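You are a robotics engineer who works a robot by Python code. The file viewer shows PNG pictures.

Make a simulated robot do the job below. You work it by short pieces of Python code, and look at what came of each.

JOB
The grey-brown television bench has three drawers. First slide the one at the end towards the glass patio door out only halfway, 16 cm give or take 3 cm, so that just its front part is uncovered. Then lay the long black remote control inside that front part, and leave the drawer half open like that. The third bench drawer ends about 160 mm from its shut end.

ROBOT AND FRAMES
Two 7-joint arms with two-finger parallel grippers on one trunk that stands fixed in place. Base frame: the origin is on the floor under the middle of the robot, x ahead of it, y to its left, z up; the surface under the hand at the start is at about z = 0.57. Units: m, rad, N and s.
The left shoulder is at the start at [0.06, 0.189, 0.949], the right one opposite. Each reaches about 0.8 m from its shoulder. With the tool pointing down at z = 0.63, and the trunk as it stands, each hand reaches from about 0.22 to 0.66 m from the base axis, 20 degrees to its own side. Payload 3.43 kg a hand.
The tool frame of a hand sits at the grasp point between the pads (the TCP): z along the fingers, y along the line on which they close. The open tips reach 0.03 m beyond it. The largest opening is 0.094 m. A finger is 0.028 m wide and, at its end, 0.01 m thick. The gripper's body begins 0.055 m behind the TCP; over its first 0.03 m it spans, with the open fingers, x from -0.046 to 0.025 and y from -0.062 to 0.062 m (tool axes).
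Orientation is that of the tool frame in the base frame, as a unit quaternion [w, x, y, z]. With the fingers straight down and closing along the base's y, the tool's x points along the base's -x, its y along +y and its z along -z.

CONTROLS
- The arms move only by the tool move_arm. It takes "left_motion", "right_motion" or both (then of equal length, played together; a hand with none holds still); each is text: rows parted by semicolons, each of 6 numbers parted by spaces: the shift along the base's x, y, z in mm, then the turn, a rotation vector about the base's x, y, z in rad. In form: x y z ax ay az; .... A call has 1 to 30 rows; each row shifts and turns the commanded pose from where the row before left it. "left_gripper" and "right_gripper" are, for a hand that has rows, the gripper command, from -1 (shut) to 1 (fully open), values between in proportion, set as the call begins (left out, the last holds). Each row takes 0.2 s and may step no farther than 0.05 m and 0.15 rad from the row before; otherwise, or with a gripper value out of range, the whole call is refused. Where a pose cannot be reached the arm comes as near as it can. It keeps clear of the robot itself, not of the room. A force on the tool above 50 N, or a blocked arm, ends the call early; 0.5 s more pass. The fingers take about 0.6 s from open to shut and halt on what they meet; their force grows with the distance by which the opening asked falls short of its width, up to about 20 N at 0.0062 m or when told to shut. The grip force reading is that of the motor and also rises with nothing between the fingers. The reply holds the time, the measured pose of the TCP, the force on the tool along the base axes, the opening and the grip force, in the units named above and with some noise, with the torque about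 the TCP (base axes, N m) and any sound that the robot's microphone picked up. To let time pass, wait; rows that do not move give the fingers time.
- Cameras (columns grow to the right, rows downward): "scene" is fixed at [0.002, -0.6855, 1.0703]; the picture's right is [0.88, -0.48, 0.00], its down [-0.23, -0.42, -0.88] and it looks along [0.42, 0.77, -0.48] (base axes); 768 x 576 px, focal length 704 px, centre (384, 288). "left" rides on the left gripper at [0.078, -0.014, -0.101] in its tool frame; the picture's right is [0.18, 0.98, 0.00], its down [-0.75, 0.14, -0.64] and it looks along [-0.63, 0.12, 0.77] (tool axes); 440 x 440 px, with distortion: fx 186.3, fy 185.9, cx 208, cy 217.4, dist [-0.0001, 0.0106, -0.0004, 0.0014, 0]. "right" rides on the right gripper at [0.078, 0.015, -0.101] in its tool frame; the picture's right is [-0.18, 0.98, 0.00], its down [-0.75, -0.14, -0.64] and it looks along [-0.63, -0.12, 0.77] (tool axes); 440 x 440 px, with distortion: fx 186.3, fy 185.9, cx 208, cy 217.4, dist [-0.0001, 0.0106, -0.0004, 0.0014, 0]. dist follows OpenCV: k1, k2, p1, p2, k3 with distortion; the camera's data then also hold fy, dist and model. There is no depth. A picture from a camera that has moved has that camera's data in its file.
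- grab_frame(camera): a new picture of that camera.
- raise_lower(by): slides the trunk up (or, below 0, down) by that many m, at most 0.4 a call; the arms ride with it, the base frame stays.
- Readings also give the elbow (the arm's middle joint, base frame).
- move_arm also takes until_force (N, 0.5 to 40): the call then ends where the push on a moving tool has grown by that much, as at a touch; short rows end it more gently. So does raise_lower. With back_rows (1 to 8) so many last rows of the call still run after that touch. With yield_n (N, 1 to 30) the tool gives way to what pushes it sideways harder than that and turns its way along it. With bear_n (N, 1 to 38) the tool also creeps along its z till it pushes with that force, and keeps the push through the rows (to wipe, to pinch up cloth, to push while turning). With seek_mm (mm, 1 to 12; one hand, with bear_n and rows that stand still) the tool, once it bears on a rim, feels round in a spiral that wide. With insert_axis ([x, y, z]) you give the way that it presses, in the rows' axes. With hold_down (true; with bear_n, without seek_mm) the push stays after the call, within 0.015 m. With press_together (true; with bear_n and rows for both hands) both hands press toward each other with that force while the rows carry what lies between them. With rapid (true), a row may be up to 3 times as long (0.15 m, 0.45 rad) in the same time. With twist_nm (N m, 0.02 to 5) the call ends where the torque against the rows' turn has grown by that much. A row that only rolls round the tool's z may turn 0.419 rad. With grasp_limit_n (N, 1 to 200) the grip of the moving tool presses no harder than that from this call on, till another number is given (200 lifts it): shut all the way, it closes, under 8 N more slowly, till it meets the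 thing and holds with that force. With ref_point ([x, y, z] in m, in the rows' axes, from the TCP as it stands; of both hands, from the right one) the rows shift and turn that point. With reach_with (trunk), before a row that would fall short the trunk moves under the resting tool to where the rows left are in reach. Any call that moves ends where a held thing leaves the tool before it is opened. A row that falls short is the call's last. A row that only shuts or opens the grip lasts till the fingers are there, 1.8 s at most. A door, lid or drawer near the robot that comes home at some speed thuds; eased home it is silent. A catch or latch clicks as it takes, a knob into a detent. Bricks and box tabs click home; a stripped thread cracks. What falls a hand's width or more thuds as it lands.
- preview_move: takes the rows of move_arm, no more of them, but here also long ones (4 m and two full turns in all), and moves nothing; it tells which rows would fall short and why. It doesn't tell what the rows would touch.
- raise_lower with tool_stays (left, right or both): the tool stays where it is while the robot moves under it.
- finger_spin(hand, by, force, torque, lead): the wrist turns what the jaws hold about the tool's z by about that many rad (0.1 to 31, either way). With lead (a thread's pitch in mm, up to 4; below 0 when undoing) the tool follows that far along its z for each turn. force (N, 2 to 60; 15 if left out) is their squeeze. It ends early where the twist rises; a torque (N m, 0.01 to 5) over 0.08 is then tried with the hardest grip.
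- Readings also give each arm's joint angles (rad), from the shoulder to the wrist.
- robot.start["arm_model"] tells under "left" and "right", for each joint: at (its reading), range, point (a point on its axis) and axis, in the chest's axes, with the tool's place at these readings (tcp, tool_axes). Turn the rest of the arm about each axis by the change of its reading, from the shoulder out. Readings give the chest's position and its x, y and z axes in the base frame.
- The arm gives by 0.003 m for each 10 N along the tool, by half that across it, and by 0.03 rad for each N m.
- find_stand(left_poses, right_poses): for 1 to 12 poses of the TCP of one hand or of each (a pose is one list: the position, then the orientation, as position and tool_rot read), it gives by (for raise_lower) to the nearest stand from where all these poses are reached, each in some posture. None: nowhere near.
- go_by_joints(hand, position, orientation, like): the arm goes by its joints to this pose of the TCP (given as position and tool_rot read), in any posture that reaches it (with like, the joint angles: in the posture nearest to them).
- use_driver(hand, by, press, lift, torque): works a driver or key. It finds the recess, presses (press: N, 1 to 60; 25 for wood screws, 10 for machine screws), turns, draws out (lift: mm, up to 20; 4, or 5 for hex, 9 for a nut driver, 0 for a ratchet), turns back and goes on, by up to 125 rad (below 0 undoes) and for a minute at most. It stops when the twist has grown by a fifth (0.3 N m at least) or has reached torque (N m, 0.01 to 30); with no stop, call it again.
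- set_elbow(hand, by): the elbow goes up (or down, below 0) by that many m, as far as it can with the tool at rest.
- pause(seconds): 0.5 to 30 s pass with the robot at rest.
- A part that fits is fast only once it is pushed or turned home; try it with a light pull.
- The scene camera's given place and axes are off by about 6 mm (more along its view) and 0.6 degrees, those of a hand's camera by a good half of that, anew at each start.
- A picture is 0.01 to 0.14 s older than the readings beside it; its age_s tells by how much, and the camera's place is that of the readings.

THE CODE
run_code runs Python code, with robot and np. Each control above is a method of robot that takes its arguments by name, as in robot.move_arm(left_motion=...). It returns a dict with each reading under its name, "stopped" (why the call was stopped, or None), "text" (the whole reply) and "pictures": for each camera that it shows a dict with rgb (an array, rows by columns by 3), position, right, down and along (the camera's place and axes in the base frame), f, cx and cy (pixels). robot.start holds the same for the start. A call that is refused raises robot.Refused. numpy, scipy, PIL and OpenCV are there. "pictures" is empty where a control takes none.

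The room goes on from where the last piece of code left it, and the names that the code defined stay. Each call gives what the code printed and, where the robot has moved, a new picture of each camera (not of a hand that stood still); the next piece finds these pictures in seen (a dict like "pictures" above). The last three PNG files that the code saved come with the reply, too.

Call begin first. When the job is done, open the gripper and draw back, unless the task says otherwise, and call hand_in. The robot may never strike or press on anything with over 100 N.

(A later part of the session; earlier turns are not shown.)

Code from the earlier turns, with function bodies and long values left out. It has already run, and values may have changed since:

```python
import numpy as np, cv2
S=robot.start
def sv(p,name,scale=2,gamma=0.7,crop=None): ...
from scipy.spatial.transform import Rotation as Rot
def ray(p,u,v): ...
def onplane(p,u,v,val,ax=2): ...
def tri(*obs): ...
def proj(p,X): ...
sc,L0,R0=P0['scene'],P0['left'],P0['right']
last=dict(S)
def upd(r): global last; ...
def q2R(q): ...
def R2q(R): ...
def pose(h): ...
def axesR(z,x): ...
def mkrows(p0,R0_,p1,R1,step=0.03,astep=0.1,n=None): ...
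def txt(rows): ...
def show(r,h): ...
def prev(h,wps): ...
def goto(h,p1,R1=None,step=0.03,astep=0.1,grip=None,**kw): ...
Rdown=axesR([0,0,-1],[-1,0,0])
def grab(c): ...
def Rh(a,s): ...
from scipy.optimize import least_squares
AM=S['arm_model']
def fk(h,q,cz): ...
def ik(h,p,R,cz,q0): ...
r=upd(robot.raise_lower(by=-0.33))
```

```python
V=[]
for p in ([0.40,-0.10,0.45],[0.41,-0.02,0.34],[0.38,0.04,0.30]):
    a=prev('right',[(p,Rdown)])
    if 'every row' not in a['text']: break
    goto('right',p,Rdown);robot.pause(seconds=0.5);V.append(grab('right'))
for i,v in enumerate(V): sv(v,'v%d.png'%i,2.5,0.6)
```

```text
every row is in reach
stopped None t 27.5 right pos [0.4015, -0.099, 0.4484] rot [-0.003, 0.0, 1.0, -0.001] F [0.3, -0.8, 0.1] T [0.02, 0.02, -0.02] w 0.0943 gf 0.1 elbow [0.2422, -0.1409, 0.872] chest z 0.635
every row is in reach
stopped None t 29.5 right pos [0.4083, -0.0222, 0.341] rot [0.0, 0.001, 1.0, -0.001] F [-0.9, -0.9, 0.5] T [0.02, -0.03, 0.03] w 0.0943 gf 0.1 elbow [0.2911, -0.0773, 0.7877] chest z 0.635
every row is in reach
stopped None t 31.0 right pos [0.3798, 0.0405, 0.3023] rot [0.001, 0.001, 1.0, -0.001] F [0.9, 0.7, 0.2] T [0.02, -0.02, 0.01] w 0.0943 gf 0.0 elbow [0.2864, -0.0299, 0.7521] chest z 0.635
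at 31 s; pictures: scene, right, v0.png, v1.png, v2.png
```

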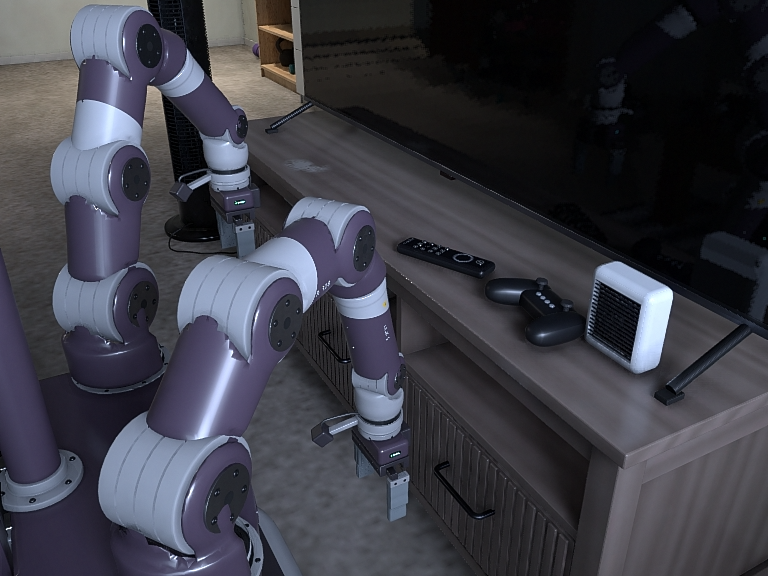

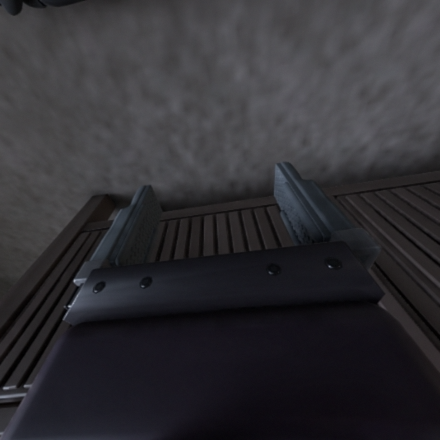

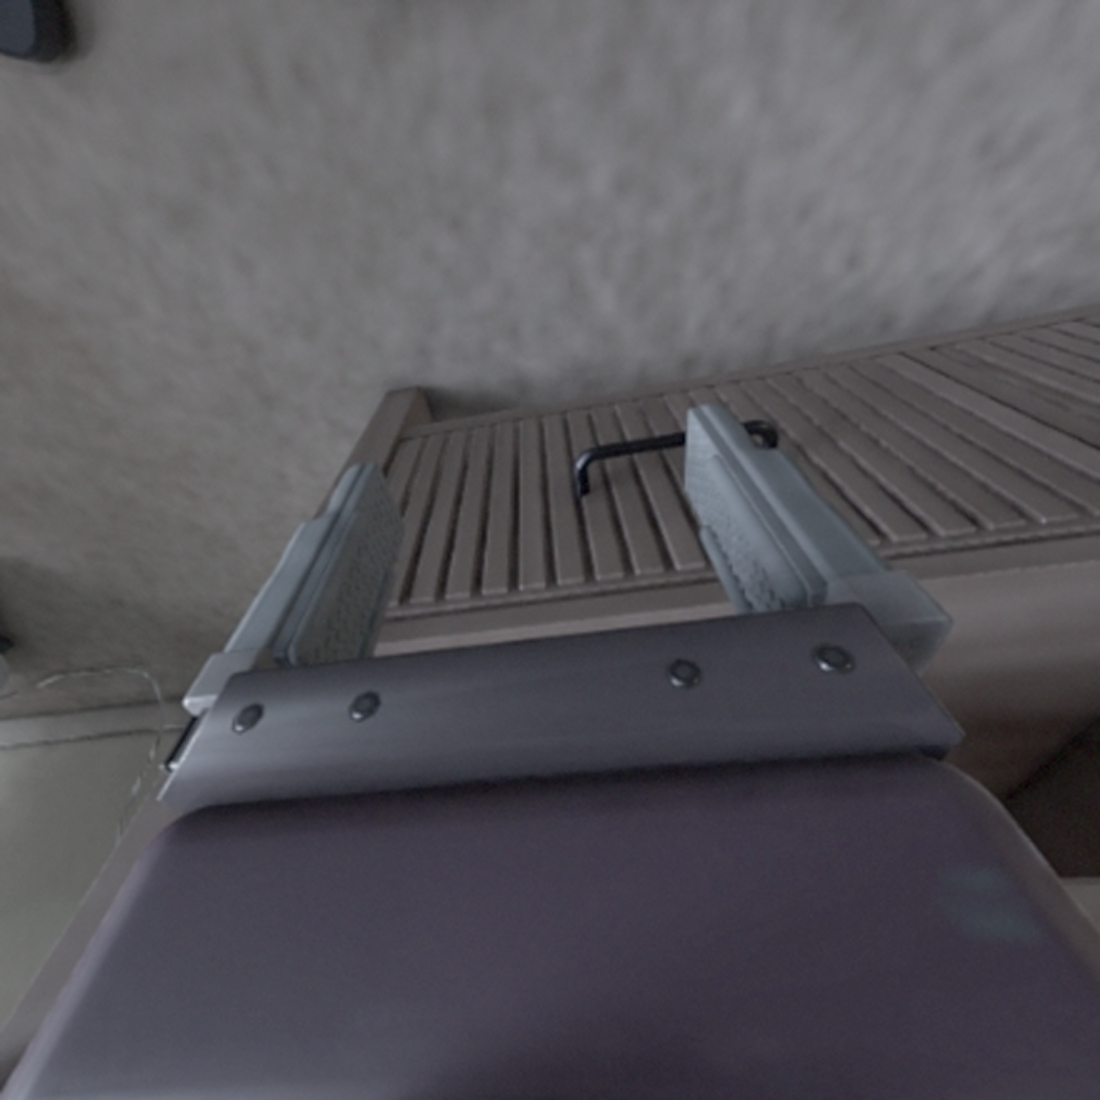

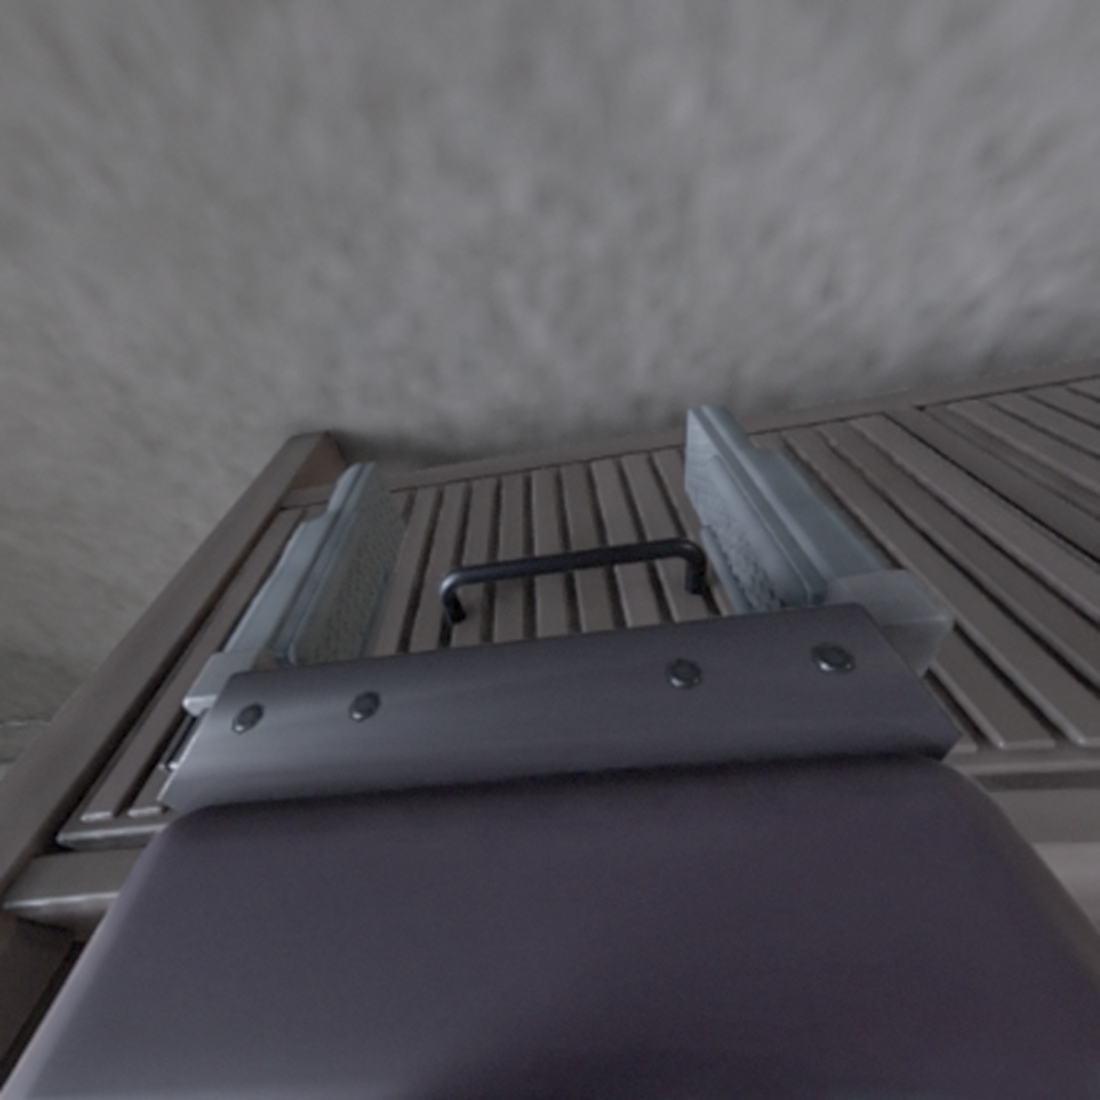

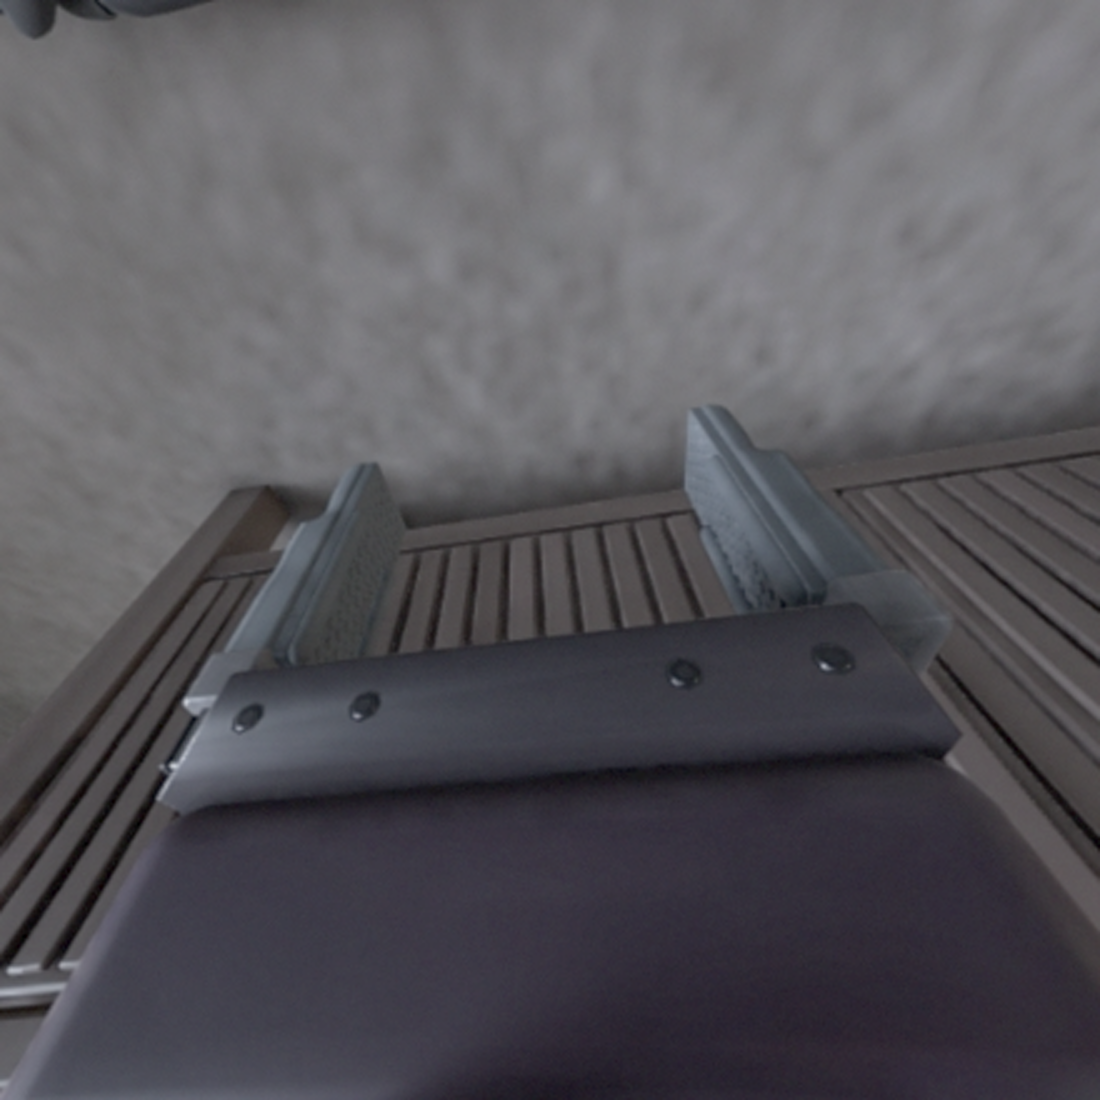

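```python
k=2.5
print('-y corner',tri((V[0],583/k,458/k),(V[1],450/k,580/k)))
print('-y root',tri((V[0],583/k,490/k),(V[1],457/k,617/k)))
print('+y corner',tri((V[0],770/k,428/k),(V[1],692/k,548/k)))
print('+y root',tri((V[0],765/k,441/k),(V[1],695/k,588/k)))
print('leg',tri((V[0],417/k,388/k),(V[1],328/k,432/k),(V[2],267/k,486/k)))
print('drawer top corner',tri((V[1],57/k,838/k),(sc,1150/2,1085/2)),onplane(V[1],57/k,838/k,0.512,0))
print('drawer bottom +y',tri((V[1],915/k,408/k),(V[2],836/k,490/k)))
Rg=Rh(60,-1)
a=prev('right',[([0.39,-0.02,0.36],Rdown),([0.42,-0.02,0.36],Rg),([0.474,-0.02,0.28],Rg),([0.314,-0.02,0.28],Rg),([0.29,-0.02,0.33],Rg)])
Rg2=Rh(60,1)
a=prev('right',[([0.39,-0.02,0.36],Rdown),([0.42,-0.02,0.36],Rg2),([0.474,-0.02,0.28],Rg2),([0.314,-0.02,0.28],Rg2),([0.29,-0.02,0.33],Rg2)])
print(last['right_joint angles'])
```

```text
-y corner (array([ 0.4826, -0.0707,  0.2807]), [0.0005, 0.0005])
-y root (array([ 0.5052, -0.0733,  0.2844]), [0.0006, 0.0006])
+y corner (array([0.4788, 0.0427, 0.2866]), [0.0008, 0.0008])
+y root (array([0.4743, 0.0332, 0.3115]), [0.003, 0.003])
leg (array([ 0.512 , -0.2445,  0.0013]), [0.0006, 0.0022, 0.0017])
drawer top corner (array([ 0.518 , -0.2474,  0.3656]), [0.0041, 0.0041]) [ 0.512  -0.2351  0.3717]
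drawer bottom +y (array([0.5207, 0.2383, 0.1293]), [0.0002, 0.0002])
right hand would fall short: row 5 (row 5: the arm would meet the robot's body; short by 0.018 m and 0.0 rad; the last pose is in reach with the trunk moved by -0.05 m; with reach_with the robot looks for a place from which the rows are in reach)
right hand would fall short: row 5 (row 5: the arm would meet the robot's body; short by 0.024 m and 0.0 rad; the last pose is in reach with the trunk moved by -0.1 m; with reach_with the robot looks for a place from which the rows are in reach)
[-0.623, 0.791, 0.531, 1.506, -0.01, 0.311, 0.634]
at 31 s; pictures: scene
```

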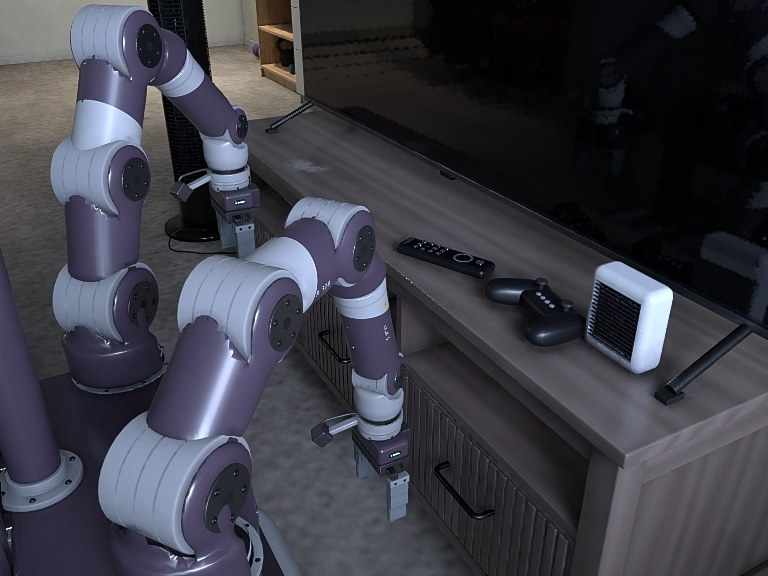

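```python
goto('right',[0.39,-0.015,0.42],Rdown)
r=upd(robot.raise_lower(by=-0.06));show(r,'right')
zg=Rg.apply([0,0,1]);bar=np.array([0.481,-0.015,0.283])
pg=bar-0.012*zg
a=prev('right',[(pg-0.07*zg,Rg),(pg,Rg),(pg-[0.16,0,0],Rg),(pg-[0.16,0,0]-0.04*zg,Rg)])
if 'every row' in a['text']:
    goto('right',pg-0.07*zg,Rg,grip=-0.4);robot.pause(seconds=0.5)
    G0=grab('right');sv(G0,'a.png',2.5,0.6);print(last['right_joint angles'],proj(G0,bar)*2.5)
```

```text
stopped None t 32.9 right pos [0.3906, -0.0166, 0.4178] rot [0.004, -0.001, 1.0, 0.003] F [0.0, 0.2, 0.4] T [-0.02, 0.01, -0.02] w 0.0943 gf 0.0 elbow [0.2486, -0.0923, 0.8497] chest z 0.6356
stopped None t 34.2 right pos [0.3902, -0.0178, 0.3572] rot [0.004, 0.0, 1.0, 0.002] F [-0.2, 0.4, -0.8] T [-0.01, 0.0, -0.01] w 0.0943 gf 0.0 elbow [0.2514, -0.0895, 0.7882] chest z 0.5738
every row is in reach
stopped None t 38.1 right pos [0.4389, -0.0115, 0.3537] rot [-0.181, 0.685, -0.681, 0.184] F [-0.4, 0.0, 0.0] T [0.0, -0.03, 0.01] w 0.0283 gf 0.1 elbow [0.2092, -0.0927, 0.7621] chest z 0.5738
[-0.567, 0.115, 1.063, 1.515, -1.578, 0.272, 0.506] [517.1394 396.8618]
at 39 s; pictures: scene, right, left, a.png
```

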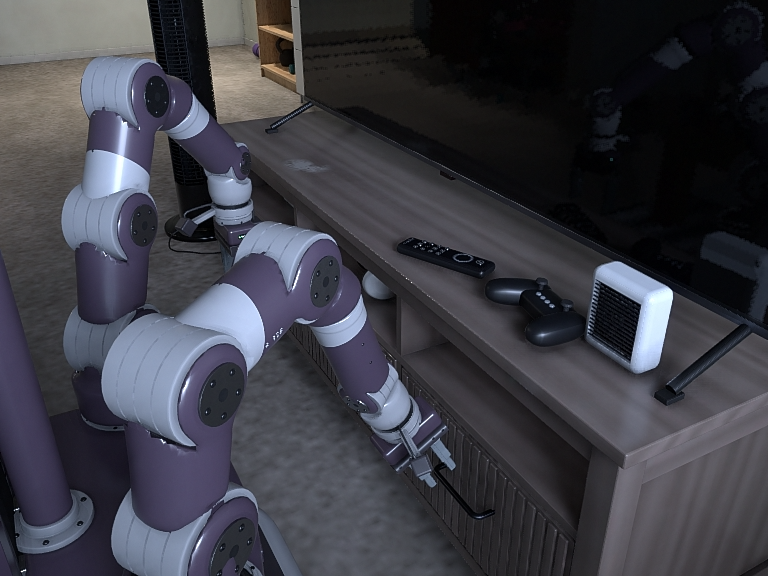

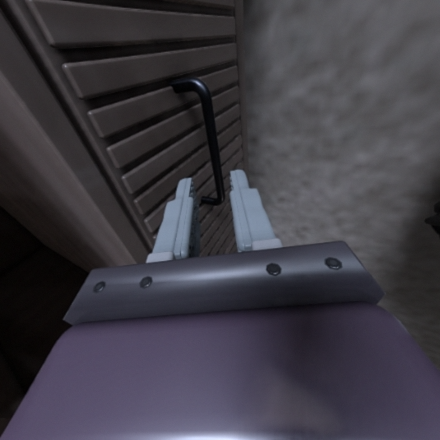

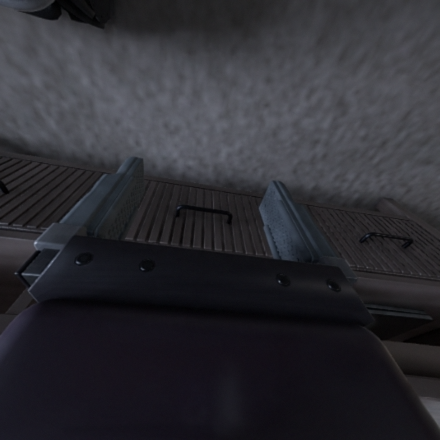

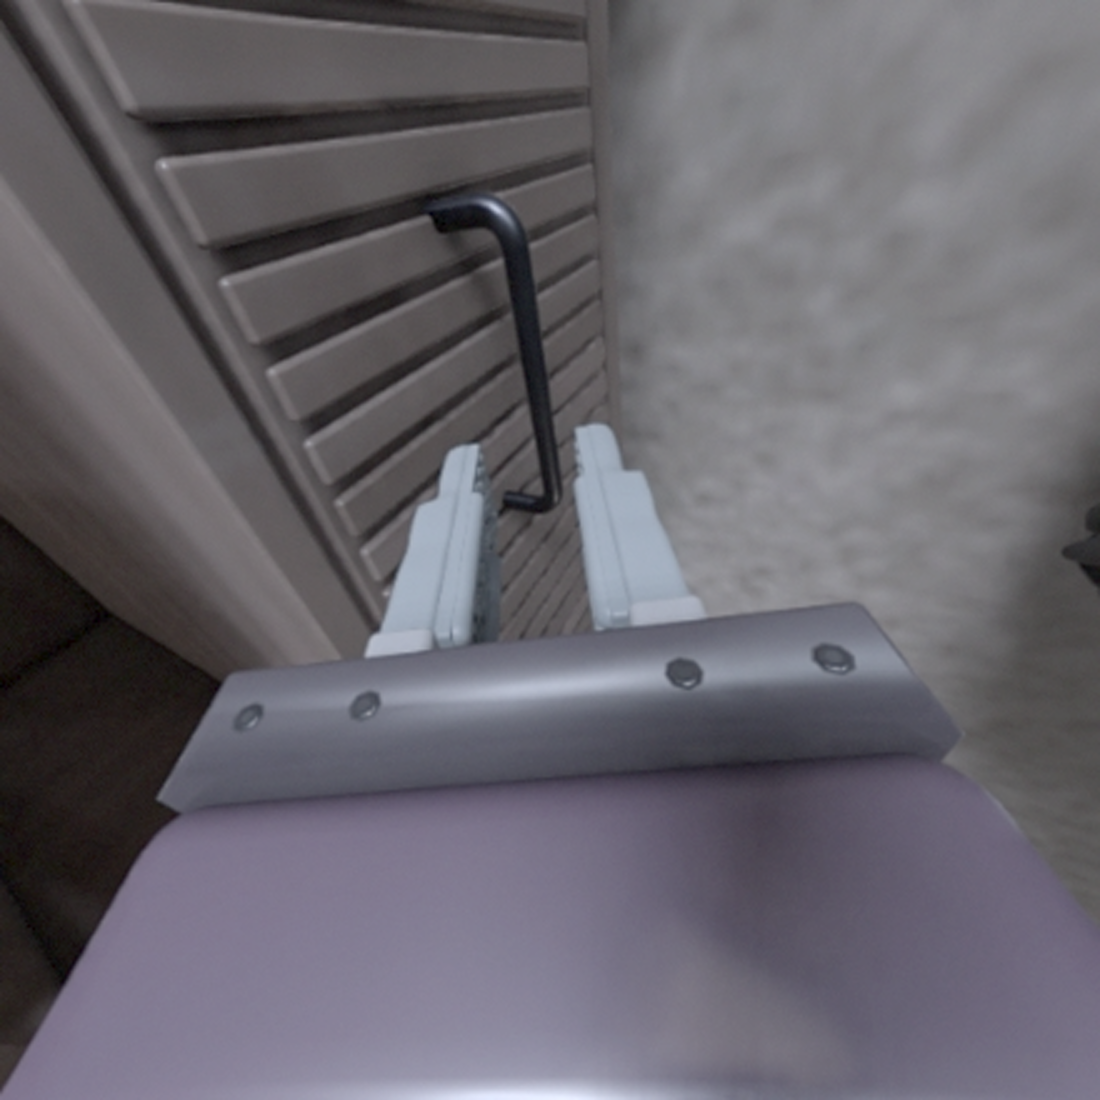

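```python
print('-y corner',tri((V[0],583/k,458/k),(V[1],450/k,580/k),(G0,502/k,216/k)))
print('-y root',tri((V[0],583/k,490/k),(V[1],457/k,617/k),(G0,435/k,216/k)))
print('+y corner',tri((V[0],770/k,428/k),(V[1],692/k,548/k),(G0,550/k,500/k)))
print('+y root',tri((V[1],695/k,588/k),(G0,504/k,499/k)))
print(G0['position'],G0['right'],G0['down'],G0['along'])
p,R=pose('right')
# check the camera against its own finger tips
for s in (1,-1):
    print(s,proj(G0,p+R.apply([0.014,s*0.01415,0.03]))*k, proj(G0,p+R.apply([0.014,s*0.02415,0.03]))*k)
for c in (tri((V[0],583/k,458/k),(V[1],450/k,580/k),(G0,502/k,216/k))[0],tri((V[0],770/k,428/k),(V[1],692/k,548/k),(G0,550/k,500/k))[0]):
    print(R.inv().apply(c-p))
```

```text
-y corner (array([ 0.4823, -0.0722,  0.2775]), [0.002, 0.003, 0.0049])
-y root (array([ 0.5074, -0.0753,  0.2794]), [0.0019, 0.0029, 0.0042])
+y corner (array([0.4826, 0.0446, 0.2775]), [0.0031, 0.0029, 0.0052])
+y root (array([0.506 , 0.0446, 0.2808]), [0.0032, 0.0032])
[ 0.3769 -0.0892  0.4352] [-0.8537  0.1776 -0.4895] [-0.2005  0.7553  0.6239] [ 0.4806  0.6308 -0.6093]
1 [559.8339 423.3197] [592.9655 417.5443]
-1 [469.093  439.1228] [438.0495 444.5252]
[0.0605 0.0008 0.0878]
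[-0.0564 -0.0003  0.0877]
at 39 s; pictures: none, as the robot has not moved
```

```python
def corr(p,dr,dd,da=0):
    q=dict(p);q['position']=np.array(p['position'])+dr*np.array(p['right'])+dd*np.array(p['down'])+da*np.array(p['along']);return q
for dd in (0,-0.002,-0.004):
    C=[corr(x,-0.004,dd) for x in (V[0],V[1],G0)]
    c1=tri((C[0],583/k,458/k),(C[1],450/k,580/k),(C[2],502/k,216/k));c2=tri((C[0],770/k,428/k),(C[1],692/k,548/k),(C[2],550/k,500/k))
    print(dd,c1,c2,tri((C[0],583/k,490/k),(C[1],457/k,617/k),(C[2],435/k,216/k)),R.inv().apply(c1[0]-p),R.inv().apply(c2[0]-p))
bar=np.array([0.483,-0.016,0.281])
goto('right',bar-0.04*zg,Rg,step=0.01,until_force=5);robot.pause(seconds=0.5)
G1=grab('right');sv(G1,'a.png',5,0.6,crop=(120,60,320,280))
```

```text
0 (array([ 0.4817, -0.075 ,  0.28  ]), [0.0001, 0.0011, 0.0012]) (array([0.4817, 0.0404, 0.2805]), [0.0019, 0.0012, 0.002]) (array([ 0.5059, -0.078 ,  0.2827]), [0.0008, 0.001, 0.001]) [0.0633 0.0001 0.0854] [-0.0521 -0.0009  0.0847]
-0.002 (array([ 0.4824, -0.0755,  0.2766]), [0.0012, 0.0009, 0.0014]) (array([0.4834, 0.042 , 0.2756]), [0.0025, 0.0014, 0.0018]) (array([ 0.5064, -0.0785,  0.2798]), [0.002, 0.0009, 0.0021]) [0.0638 0.0012 0.0887] [-0.0538  0.0001  0.0898]
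-0.004 (array([ 0.483 , -0.076 ,  0.2732]), [0.0024, 0.0008, 0.0024]) (array([0.4851, 0.0436, 0.2706]), [0.0034, 0.0017, 0.0021]) (array([ 0.5069, -0.079 ,  0.277 ]), [0.0031, 0.0008, 0.0033]) [0.0643 0.0023 0.092 ] [-0.0554  0.001   0.0949]
stopped None t 41.3 right pos [0.4659, -0.0175, 0.3166] rot [0.182, -0.681, 0.685, -0.183] F [-0.1, -0.7, -0.9] T [0.02, 0.0, 0.01] w 0.0283 gf 0.0 elbow [0.2317, -0.0904, 0.722] chest z 0.5738
at 42 s; pictures: scene, right, a.png
```

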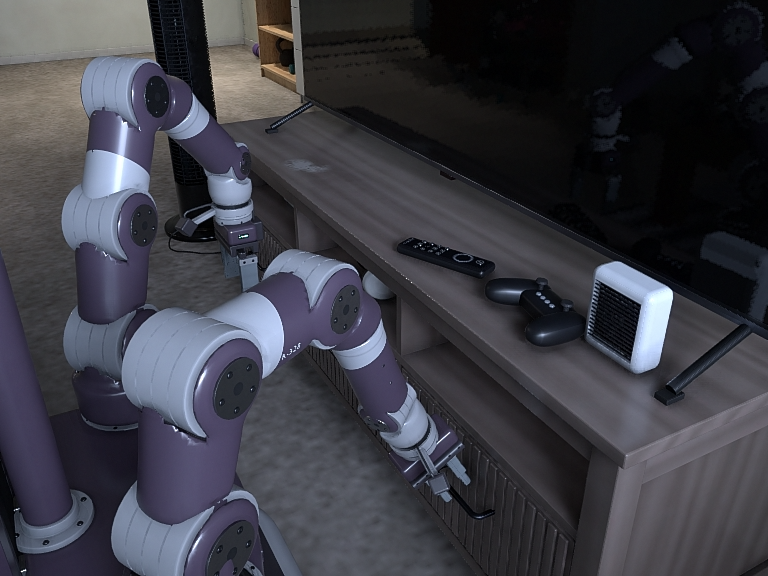

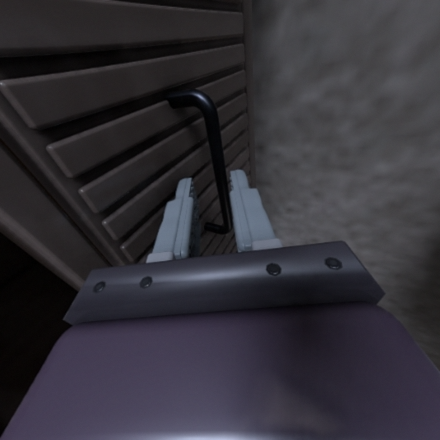

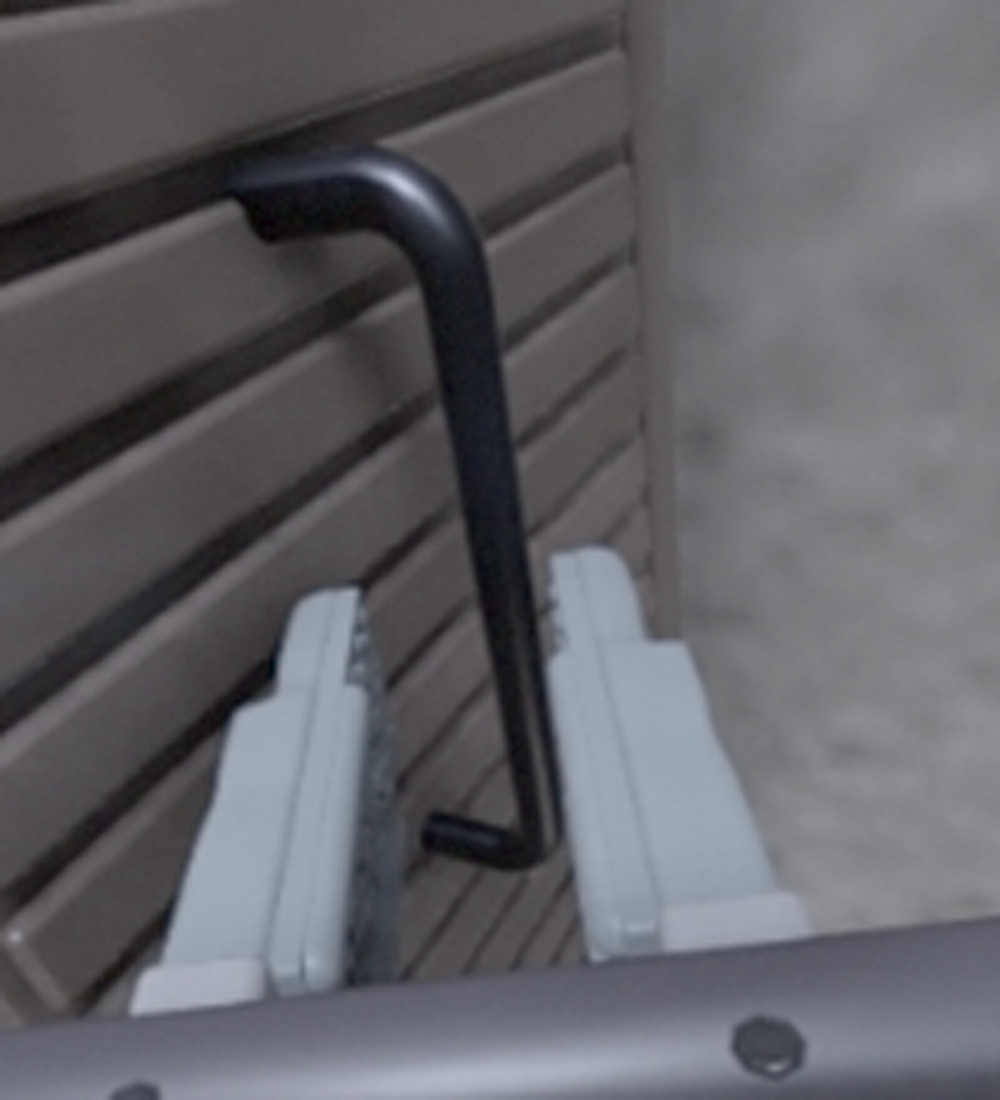

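```python
bar=np.array([0.4815,-0.0175,0.280]);yg=Rg.apply([0,1,0]);print(yg)
goto('right',bar-0.04*zg+0.001*yg,Rg,step=0.003,grip=-0.6);r=upd(robot.pause(seconds=0.5));show(r,'right')
p,R=pose('right');print(R.inv().apply(bar-p))
goto('right',bar-0.014*zg+0.001*yg,Rg,step=0.004,until_force=4);r=upd(robot.pause(seconds=0.5));show(r,'right')
p,R=pose('right');print(R.inv().apply(bar-p))
G2=grab('right');sv(G2,'a.png',5,0.6,crop=(120,60,320,280))
```

```text
[-0.866  0.    -0.5  ]
stopped None t 42.5 right pos [0.4588, -0.0158, 0.3159] rot [-0.184, 0.685, -0.682, 0.181] F [-0.7, 0.2, -0.8] T [-0.02, 0.02, -0.04] w 0.019 gf 0.0 elbow [0.2317, -0.0921, 0.7237] chest z 0.5738
stopped None t 43.0 right pos [0.4589, -0.0158, 0.3158] rot [-0.184, 0.685, -0.682, 0.181] F [1.2, -0.2, 0.7] T [0.02, 0.02, 0.02] w 0.019 gf 0.0 elbow [0.2317, -0.0928, 0.7227] chest z 0.5738
[ 0.0019 -0.0017  0.0423]
stopped None t 45.1 right pos [0.4714, -0.0185, 0.2913] rot [-0.184, 0.684, -0.681, 0.185] F [-0.7, 1.2, -0.2] T [-0.01, 0.01, -0.01] w 0.019 gf 0.1 elbow [0.2405, -0.0871, 0.6998] chest z 0.5738
stopped None t 45.6 right pos [0.4714, -0.0185, 0.2913] rot [-0.184, 0.684, -0.681, 0.185] F [-0.4, -0.5, -0.2] T [0.01, 0.0, 0.03] w 0.019 gf 0.0 elbow [0.2405, -0.0871, 0.6998] chest z 0.5738
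[-0.001  -0.003   0.0148]
at 46 s; pictures: scene, right, a.png
```

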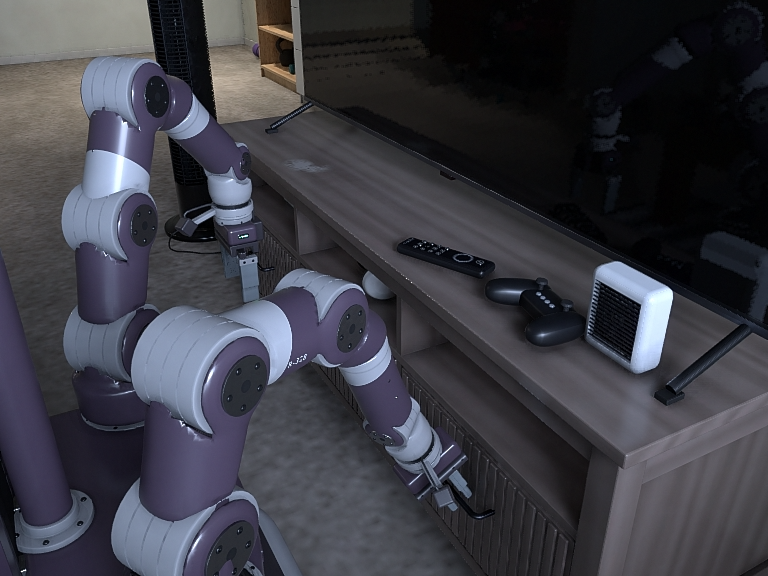

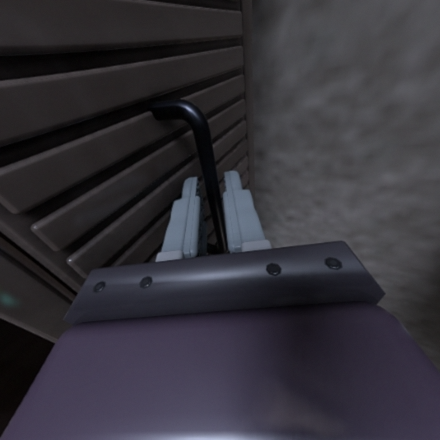

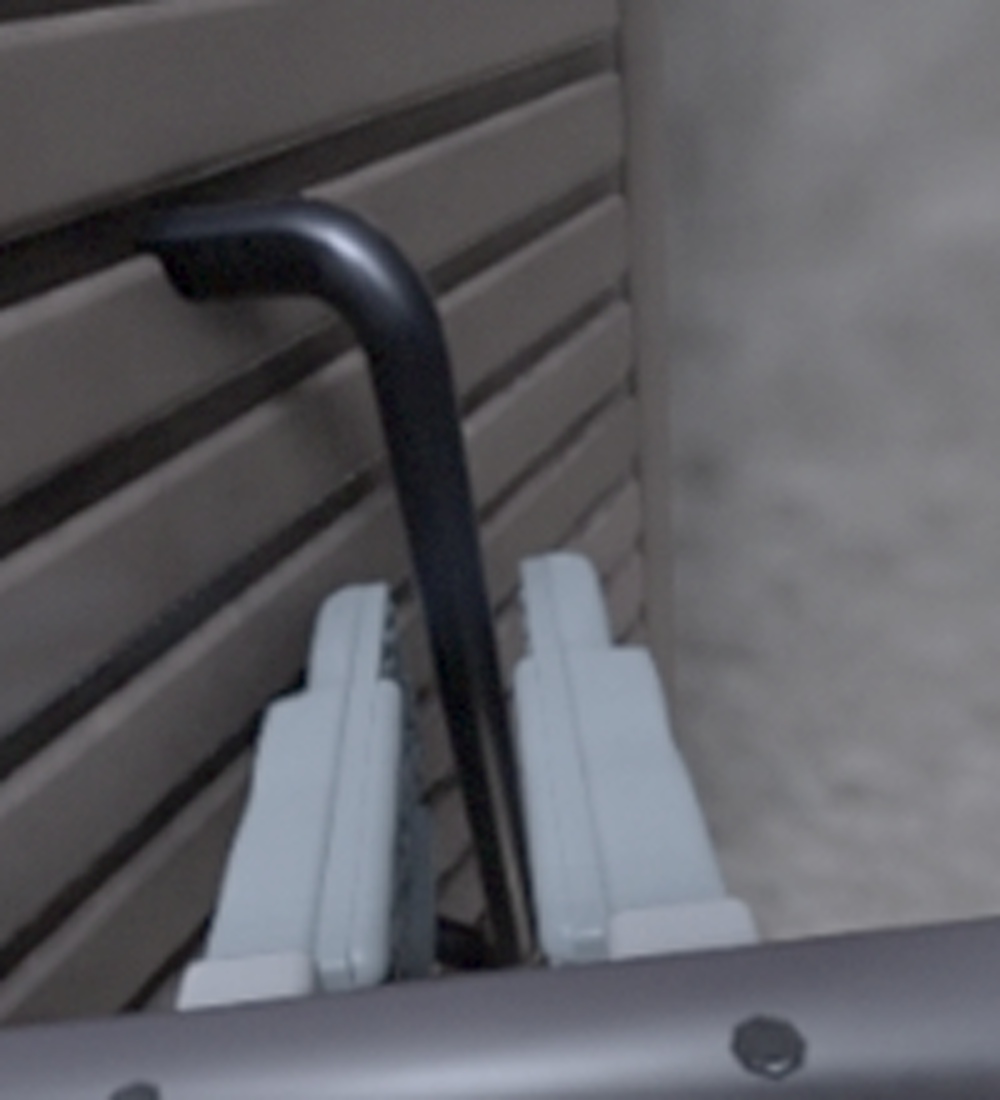

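```python
r=upd(robot.move_arm(right_motion='0 0 0 0 0 0;0 0 0 0 0 0;0 0 0 0 0 0;0 0 0 0 0 0',right_gripper=-1));show(r,'right')
r=upd(robot.pause(seconds=0.5));show(r,'right')
pshut=pose('right')[0]
G3=grab('right');sv(G3,'a.png',5,0.6,crop=(120,60,320,280));SC_shut=grab('scene')
```

```text
stopped None t 46.8 right pos [0.4713, -0.0186, 0.2914] rot [-0.183, 0.685, -0.681, 0.186] F [-0.2, 2.0, -0.4] T [-0.03, -0.06, 0.1] w 0.0097 gf 20.4 elbow [0.2405, -0.0871, 0.6998] chest z 0.5738
stopped None t 47.3 right pos [0.4713, -0.0187, 0.2914] rot [-0.183, 0.685, -0.681, 0.186] F [0.2, 2.4, -0.5] T [0.03, 0.0, 0.17] w 0.0097 gf 20.3 elbow [0.2405, -0.0871, 0.6998] chest z 0.5738
at 47 s; pictures: scene, right, a.png
```

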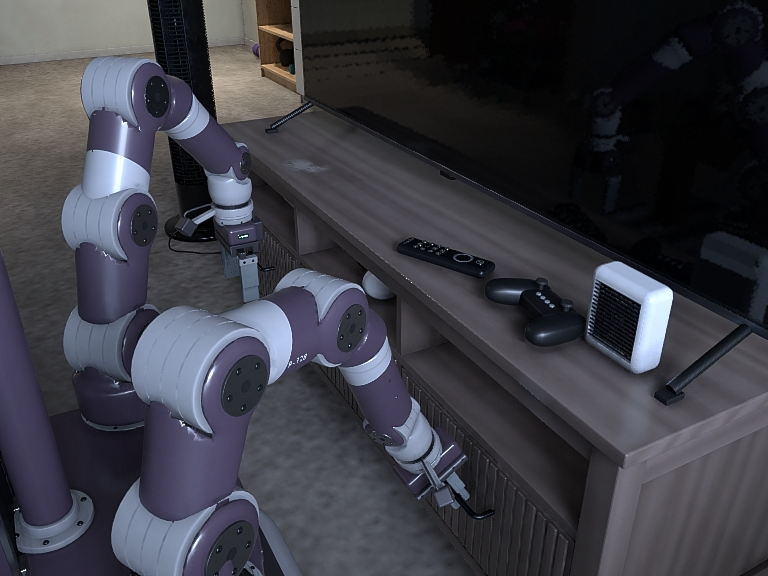

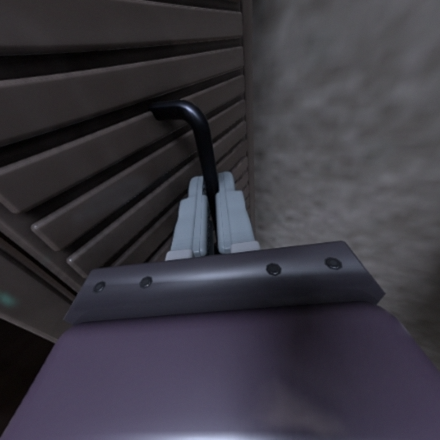

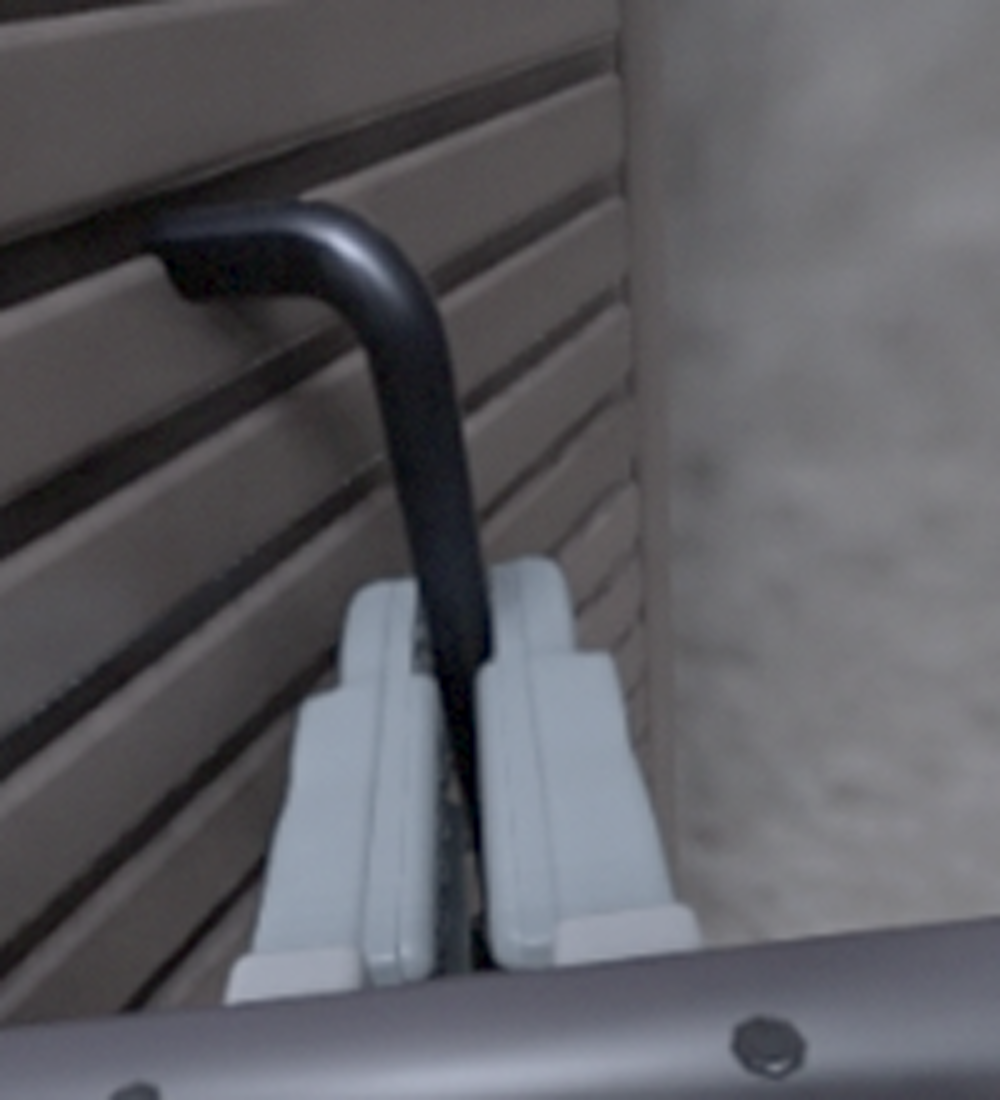

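```python
r=upd(robot.move_arm(right_motion=';'.join(['-4 0 0 0 0 0']*10),until_force=25));show(r,'right');print(r['text'][-300:])
print(pose('right')[0]-pshut)
```

```text
stopped None t 49.7 right pos [0.4328, -0.0174, 0.2919] rot [-0.185, 0.685, -0.68, 0.187] F [3.8, 2.8, 0.7] T [-0.04, -0.11, 0.08] w 0.0098 gf 20.5 elbow [0.2109, -0.0911, 0.7032] chest z 0.5738
.194, -1.756, 0.281, 0.684]
right_elbow: [0.2109, -0.0911, 0.7032]
right joints allow a turn about the tool's z of: [2.793, -4.538]
trunk travel left (down, up): [-0.146, 0.844]
chest position: [0.0017, 0.002, 0.5738]
chest axes: [[1.0, 0.0002, -0.001], [-0.0002, 1.0, -0.0011], [0.001, 0.0011, 1.0]]
[-0.0385  0.0013  0.0005]
at 50 s; pictures: scene, right
```

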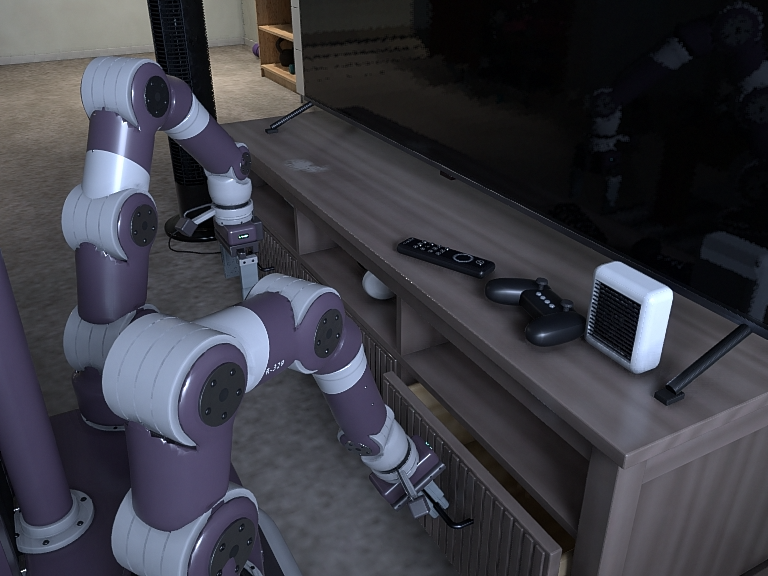

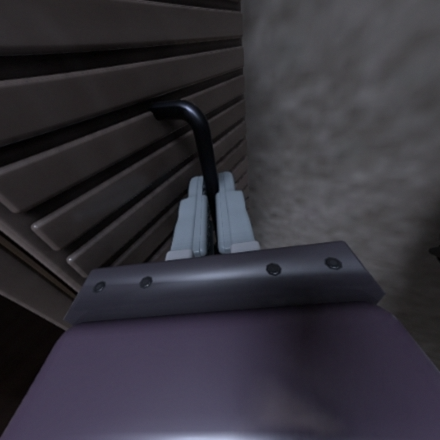

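```python
r=upd(robot.move_arm(right_motion=';'.join(['-4 0 0 0 0 0']*15),until_force=15));show(r,'right');print(pose('right')[0]-pshut)
if not r['stopped'] and abs(r['right_ft_force'][1])<12 and abs(r['right_ft_force'][2])<12:
    rem=(pose('right')[0][0]-pshut[0]+0.161)*1000
    r=upd(robot.move_arm(right_motion=';'.join(['%.3f 0 0 0 0 0'%(-rem/16)]*16),until_force=15));show(r,'right');print(pose('right')[0]-pshut)
r=upd(robot.pause(seconds=0.5));show(r,'right');print(pose('right')[0]-pshut)
```

```text
stopped None t 53.1 right pos [0.3728, -0.0184, 0.2906] rot [-0.185, 0.685, -0.68, 0.187] F [3.4, -1.3, 1.7] T [0.01, -0.06, 0.13] w 0.0098 gf 20.4 elbow [0.1786, -0.0904, 0.7131] chest z 0.574
[-0.0985  0.0003 -0.0008]
stopped None t 56.7 right pos [0.312, -0.0185, 0.2911] rot [-0.185, 0.685, -0.679, 0.188] F [3.8, 2.2, 0.8] T [-0.12, -0.14, 0.04] w 0.0098 gf 19.8 elbow [0.1592, -0.0765, 0.7274] chest z 0.5779
[-0.1593  0.0002 -0.0003]
stopped None t 57.2 right pos [0.312, -0.0185, 0.2911] rot [-0.184, 0.685, -0.679, 0.187] F [4.6, 2.8, 0.7] T [-0.11, -0.07, 0.09] w 0.0098 gf 20.4 elbow [0.1592, -0.0765, 0.7274] chest z 0.578
[-0.1593  0.0002 -0.0003]
at 57 s; pictures: scene, right
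```

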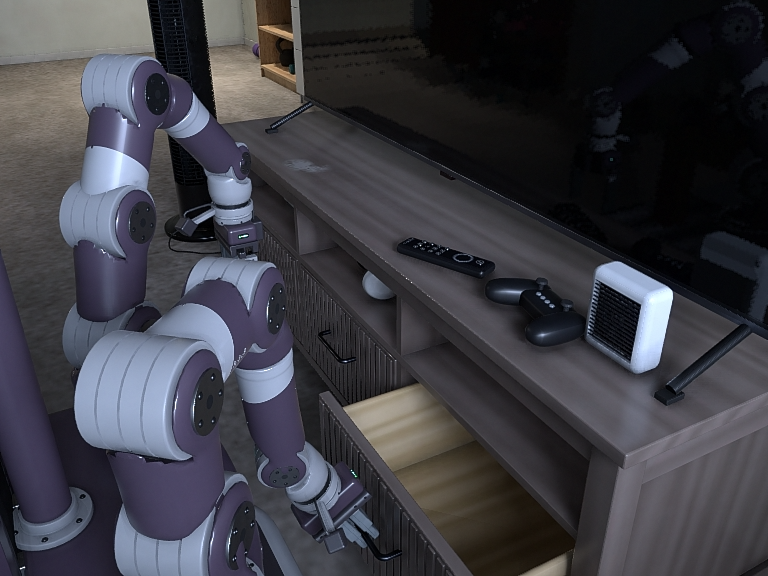

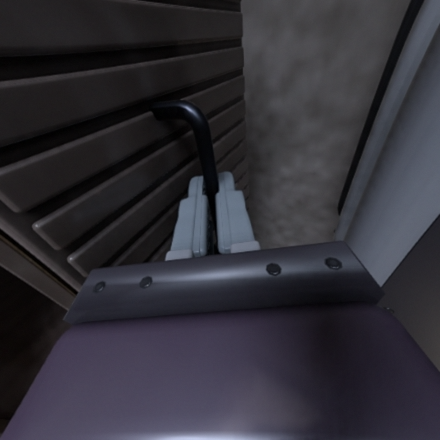

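```python
p,R=pose('right');popen=p.copy()
Rdy=axesR([0,0,-1],[0,-1,0])
w1=p-0.03*zg;w2=np.array([0.30,-0.03,0.44])
a=prev('right',[(w1,R),(w2,Rdy)])
if 'every row' in a['text']:
    r=upd(robot.move_arm(right_motion='0 0 0 0 0 0;0 0 0 0 0 0;0 0 0 0 0 0',right_gripper=-0.58));show(r,'right')
    r=goto('right',w1,R,step=0.004,until_force=4)
    G4=grab('right');sv(G4,'a.png',5,0.6,crop=(120,60,320,280))
```

```text
every row is in reach
stopped None t 58.6 right pos [0.312, -0.0187, 0.2911] rot [-0.184, 0.684, -0.68, 0.188] F [-0.3, -0.7, 0.1] T [-0.02, -0.03, 0.02] w 0.0196 gf 0.0 elbow [0.1592, -0.0765, 0.7274] chest z 0.578
stopped None t 60.8 right pos [0.2949, -0.0197, 0.3162] rot [-0.184, 0.684, -0.681, 0.183] F [-0.1, 0.6, -0.4] T [-0.05, 0.01, 0.03] w 0.0196 gf 0.0 elbow [0.1473, -0.0783, 0.7579] chest z 0.5789
at 61 s; pictures: scene, right, a.png
```

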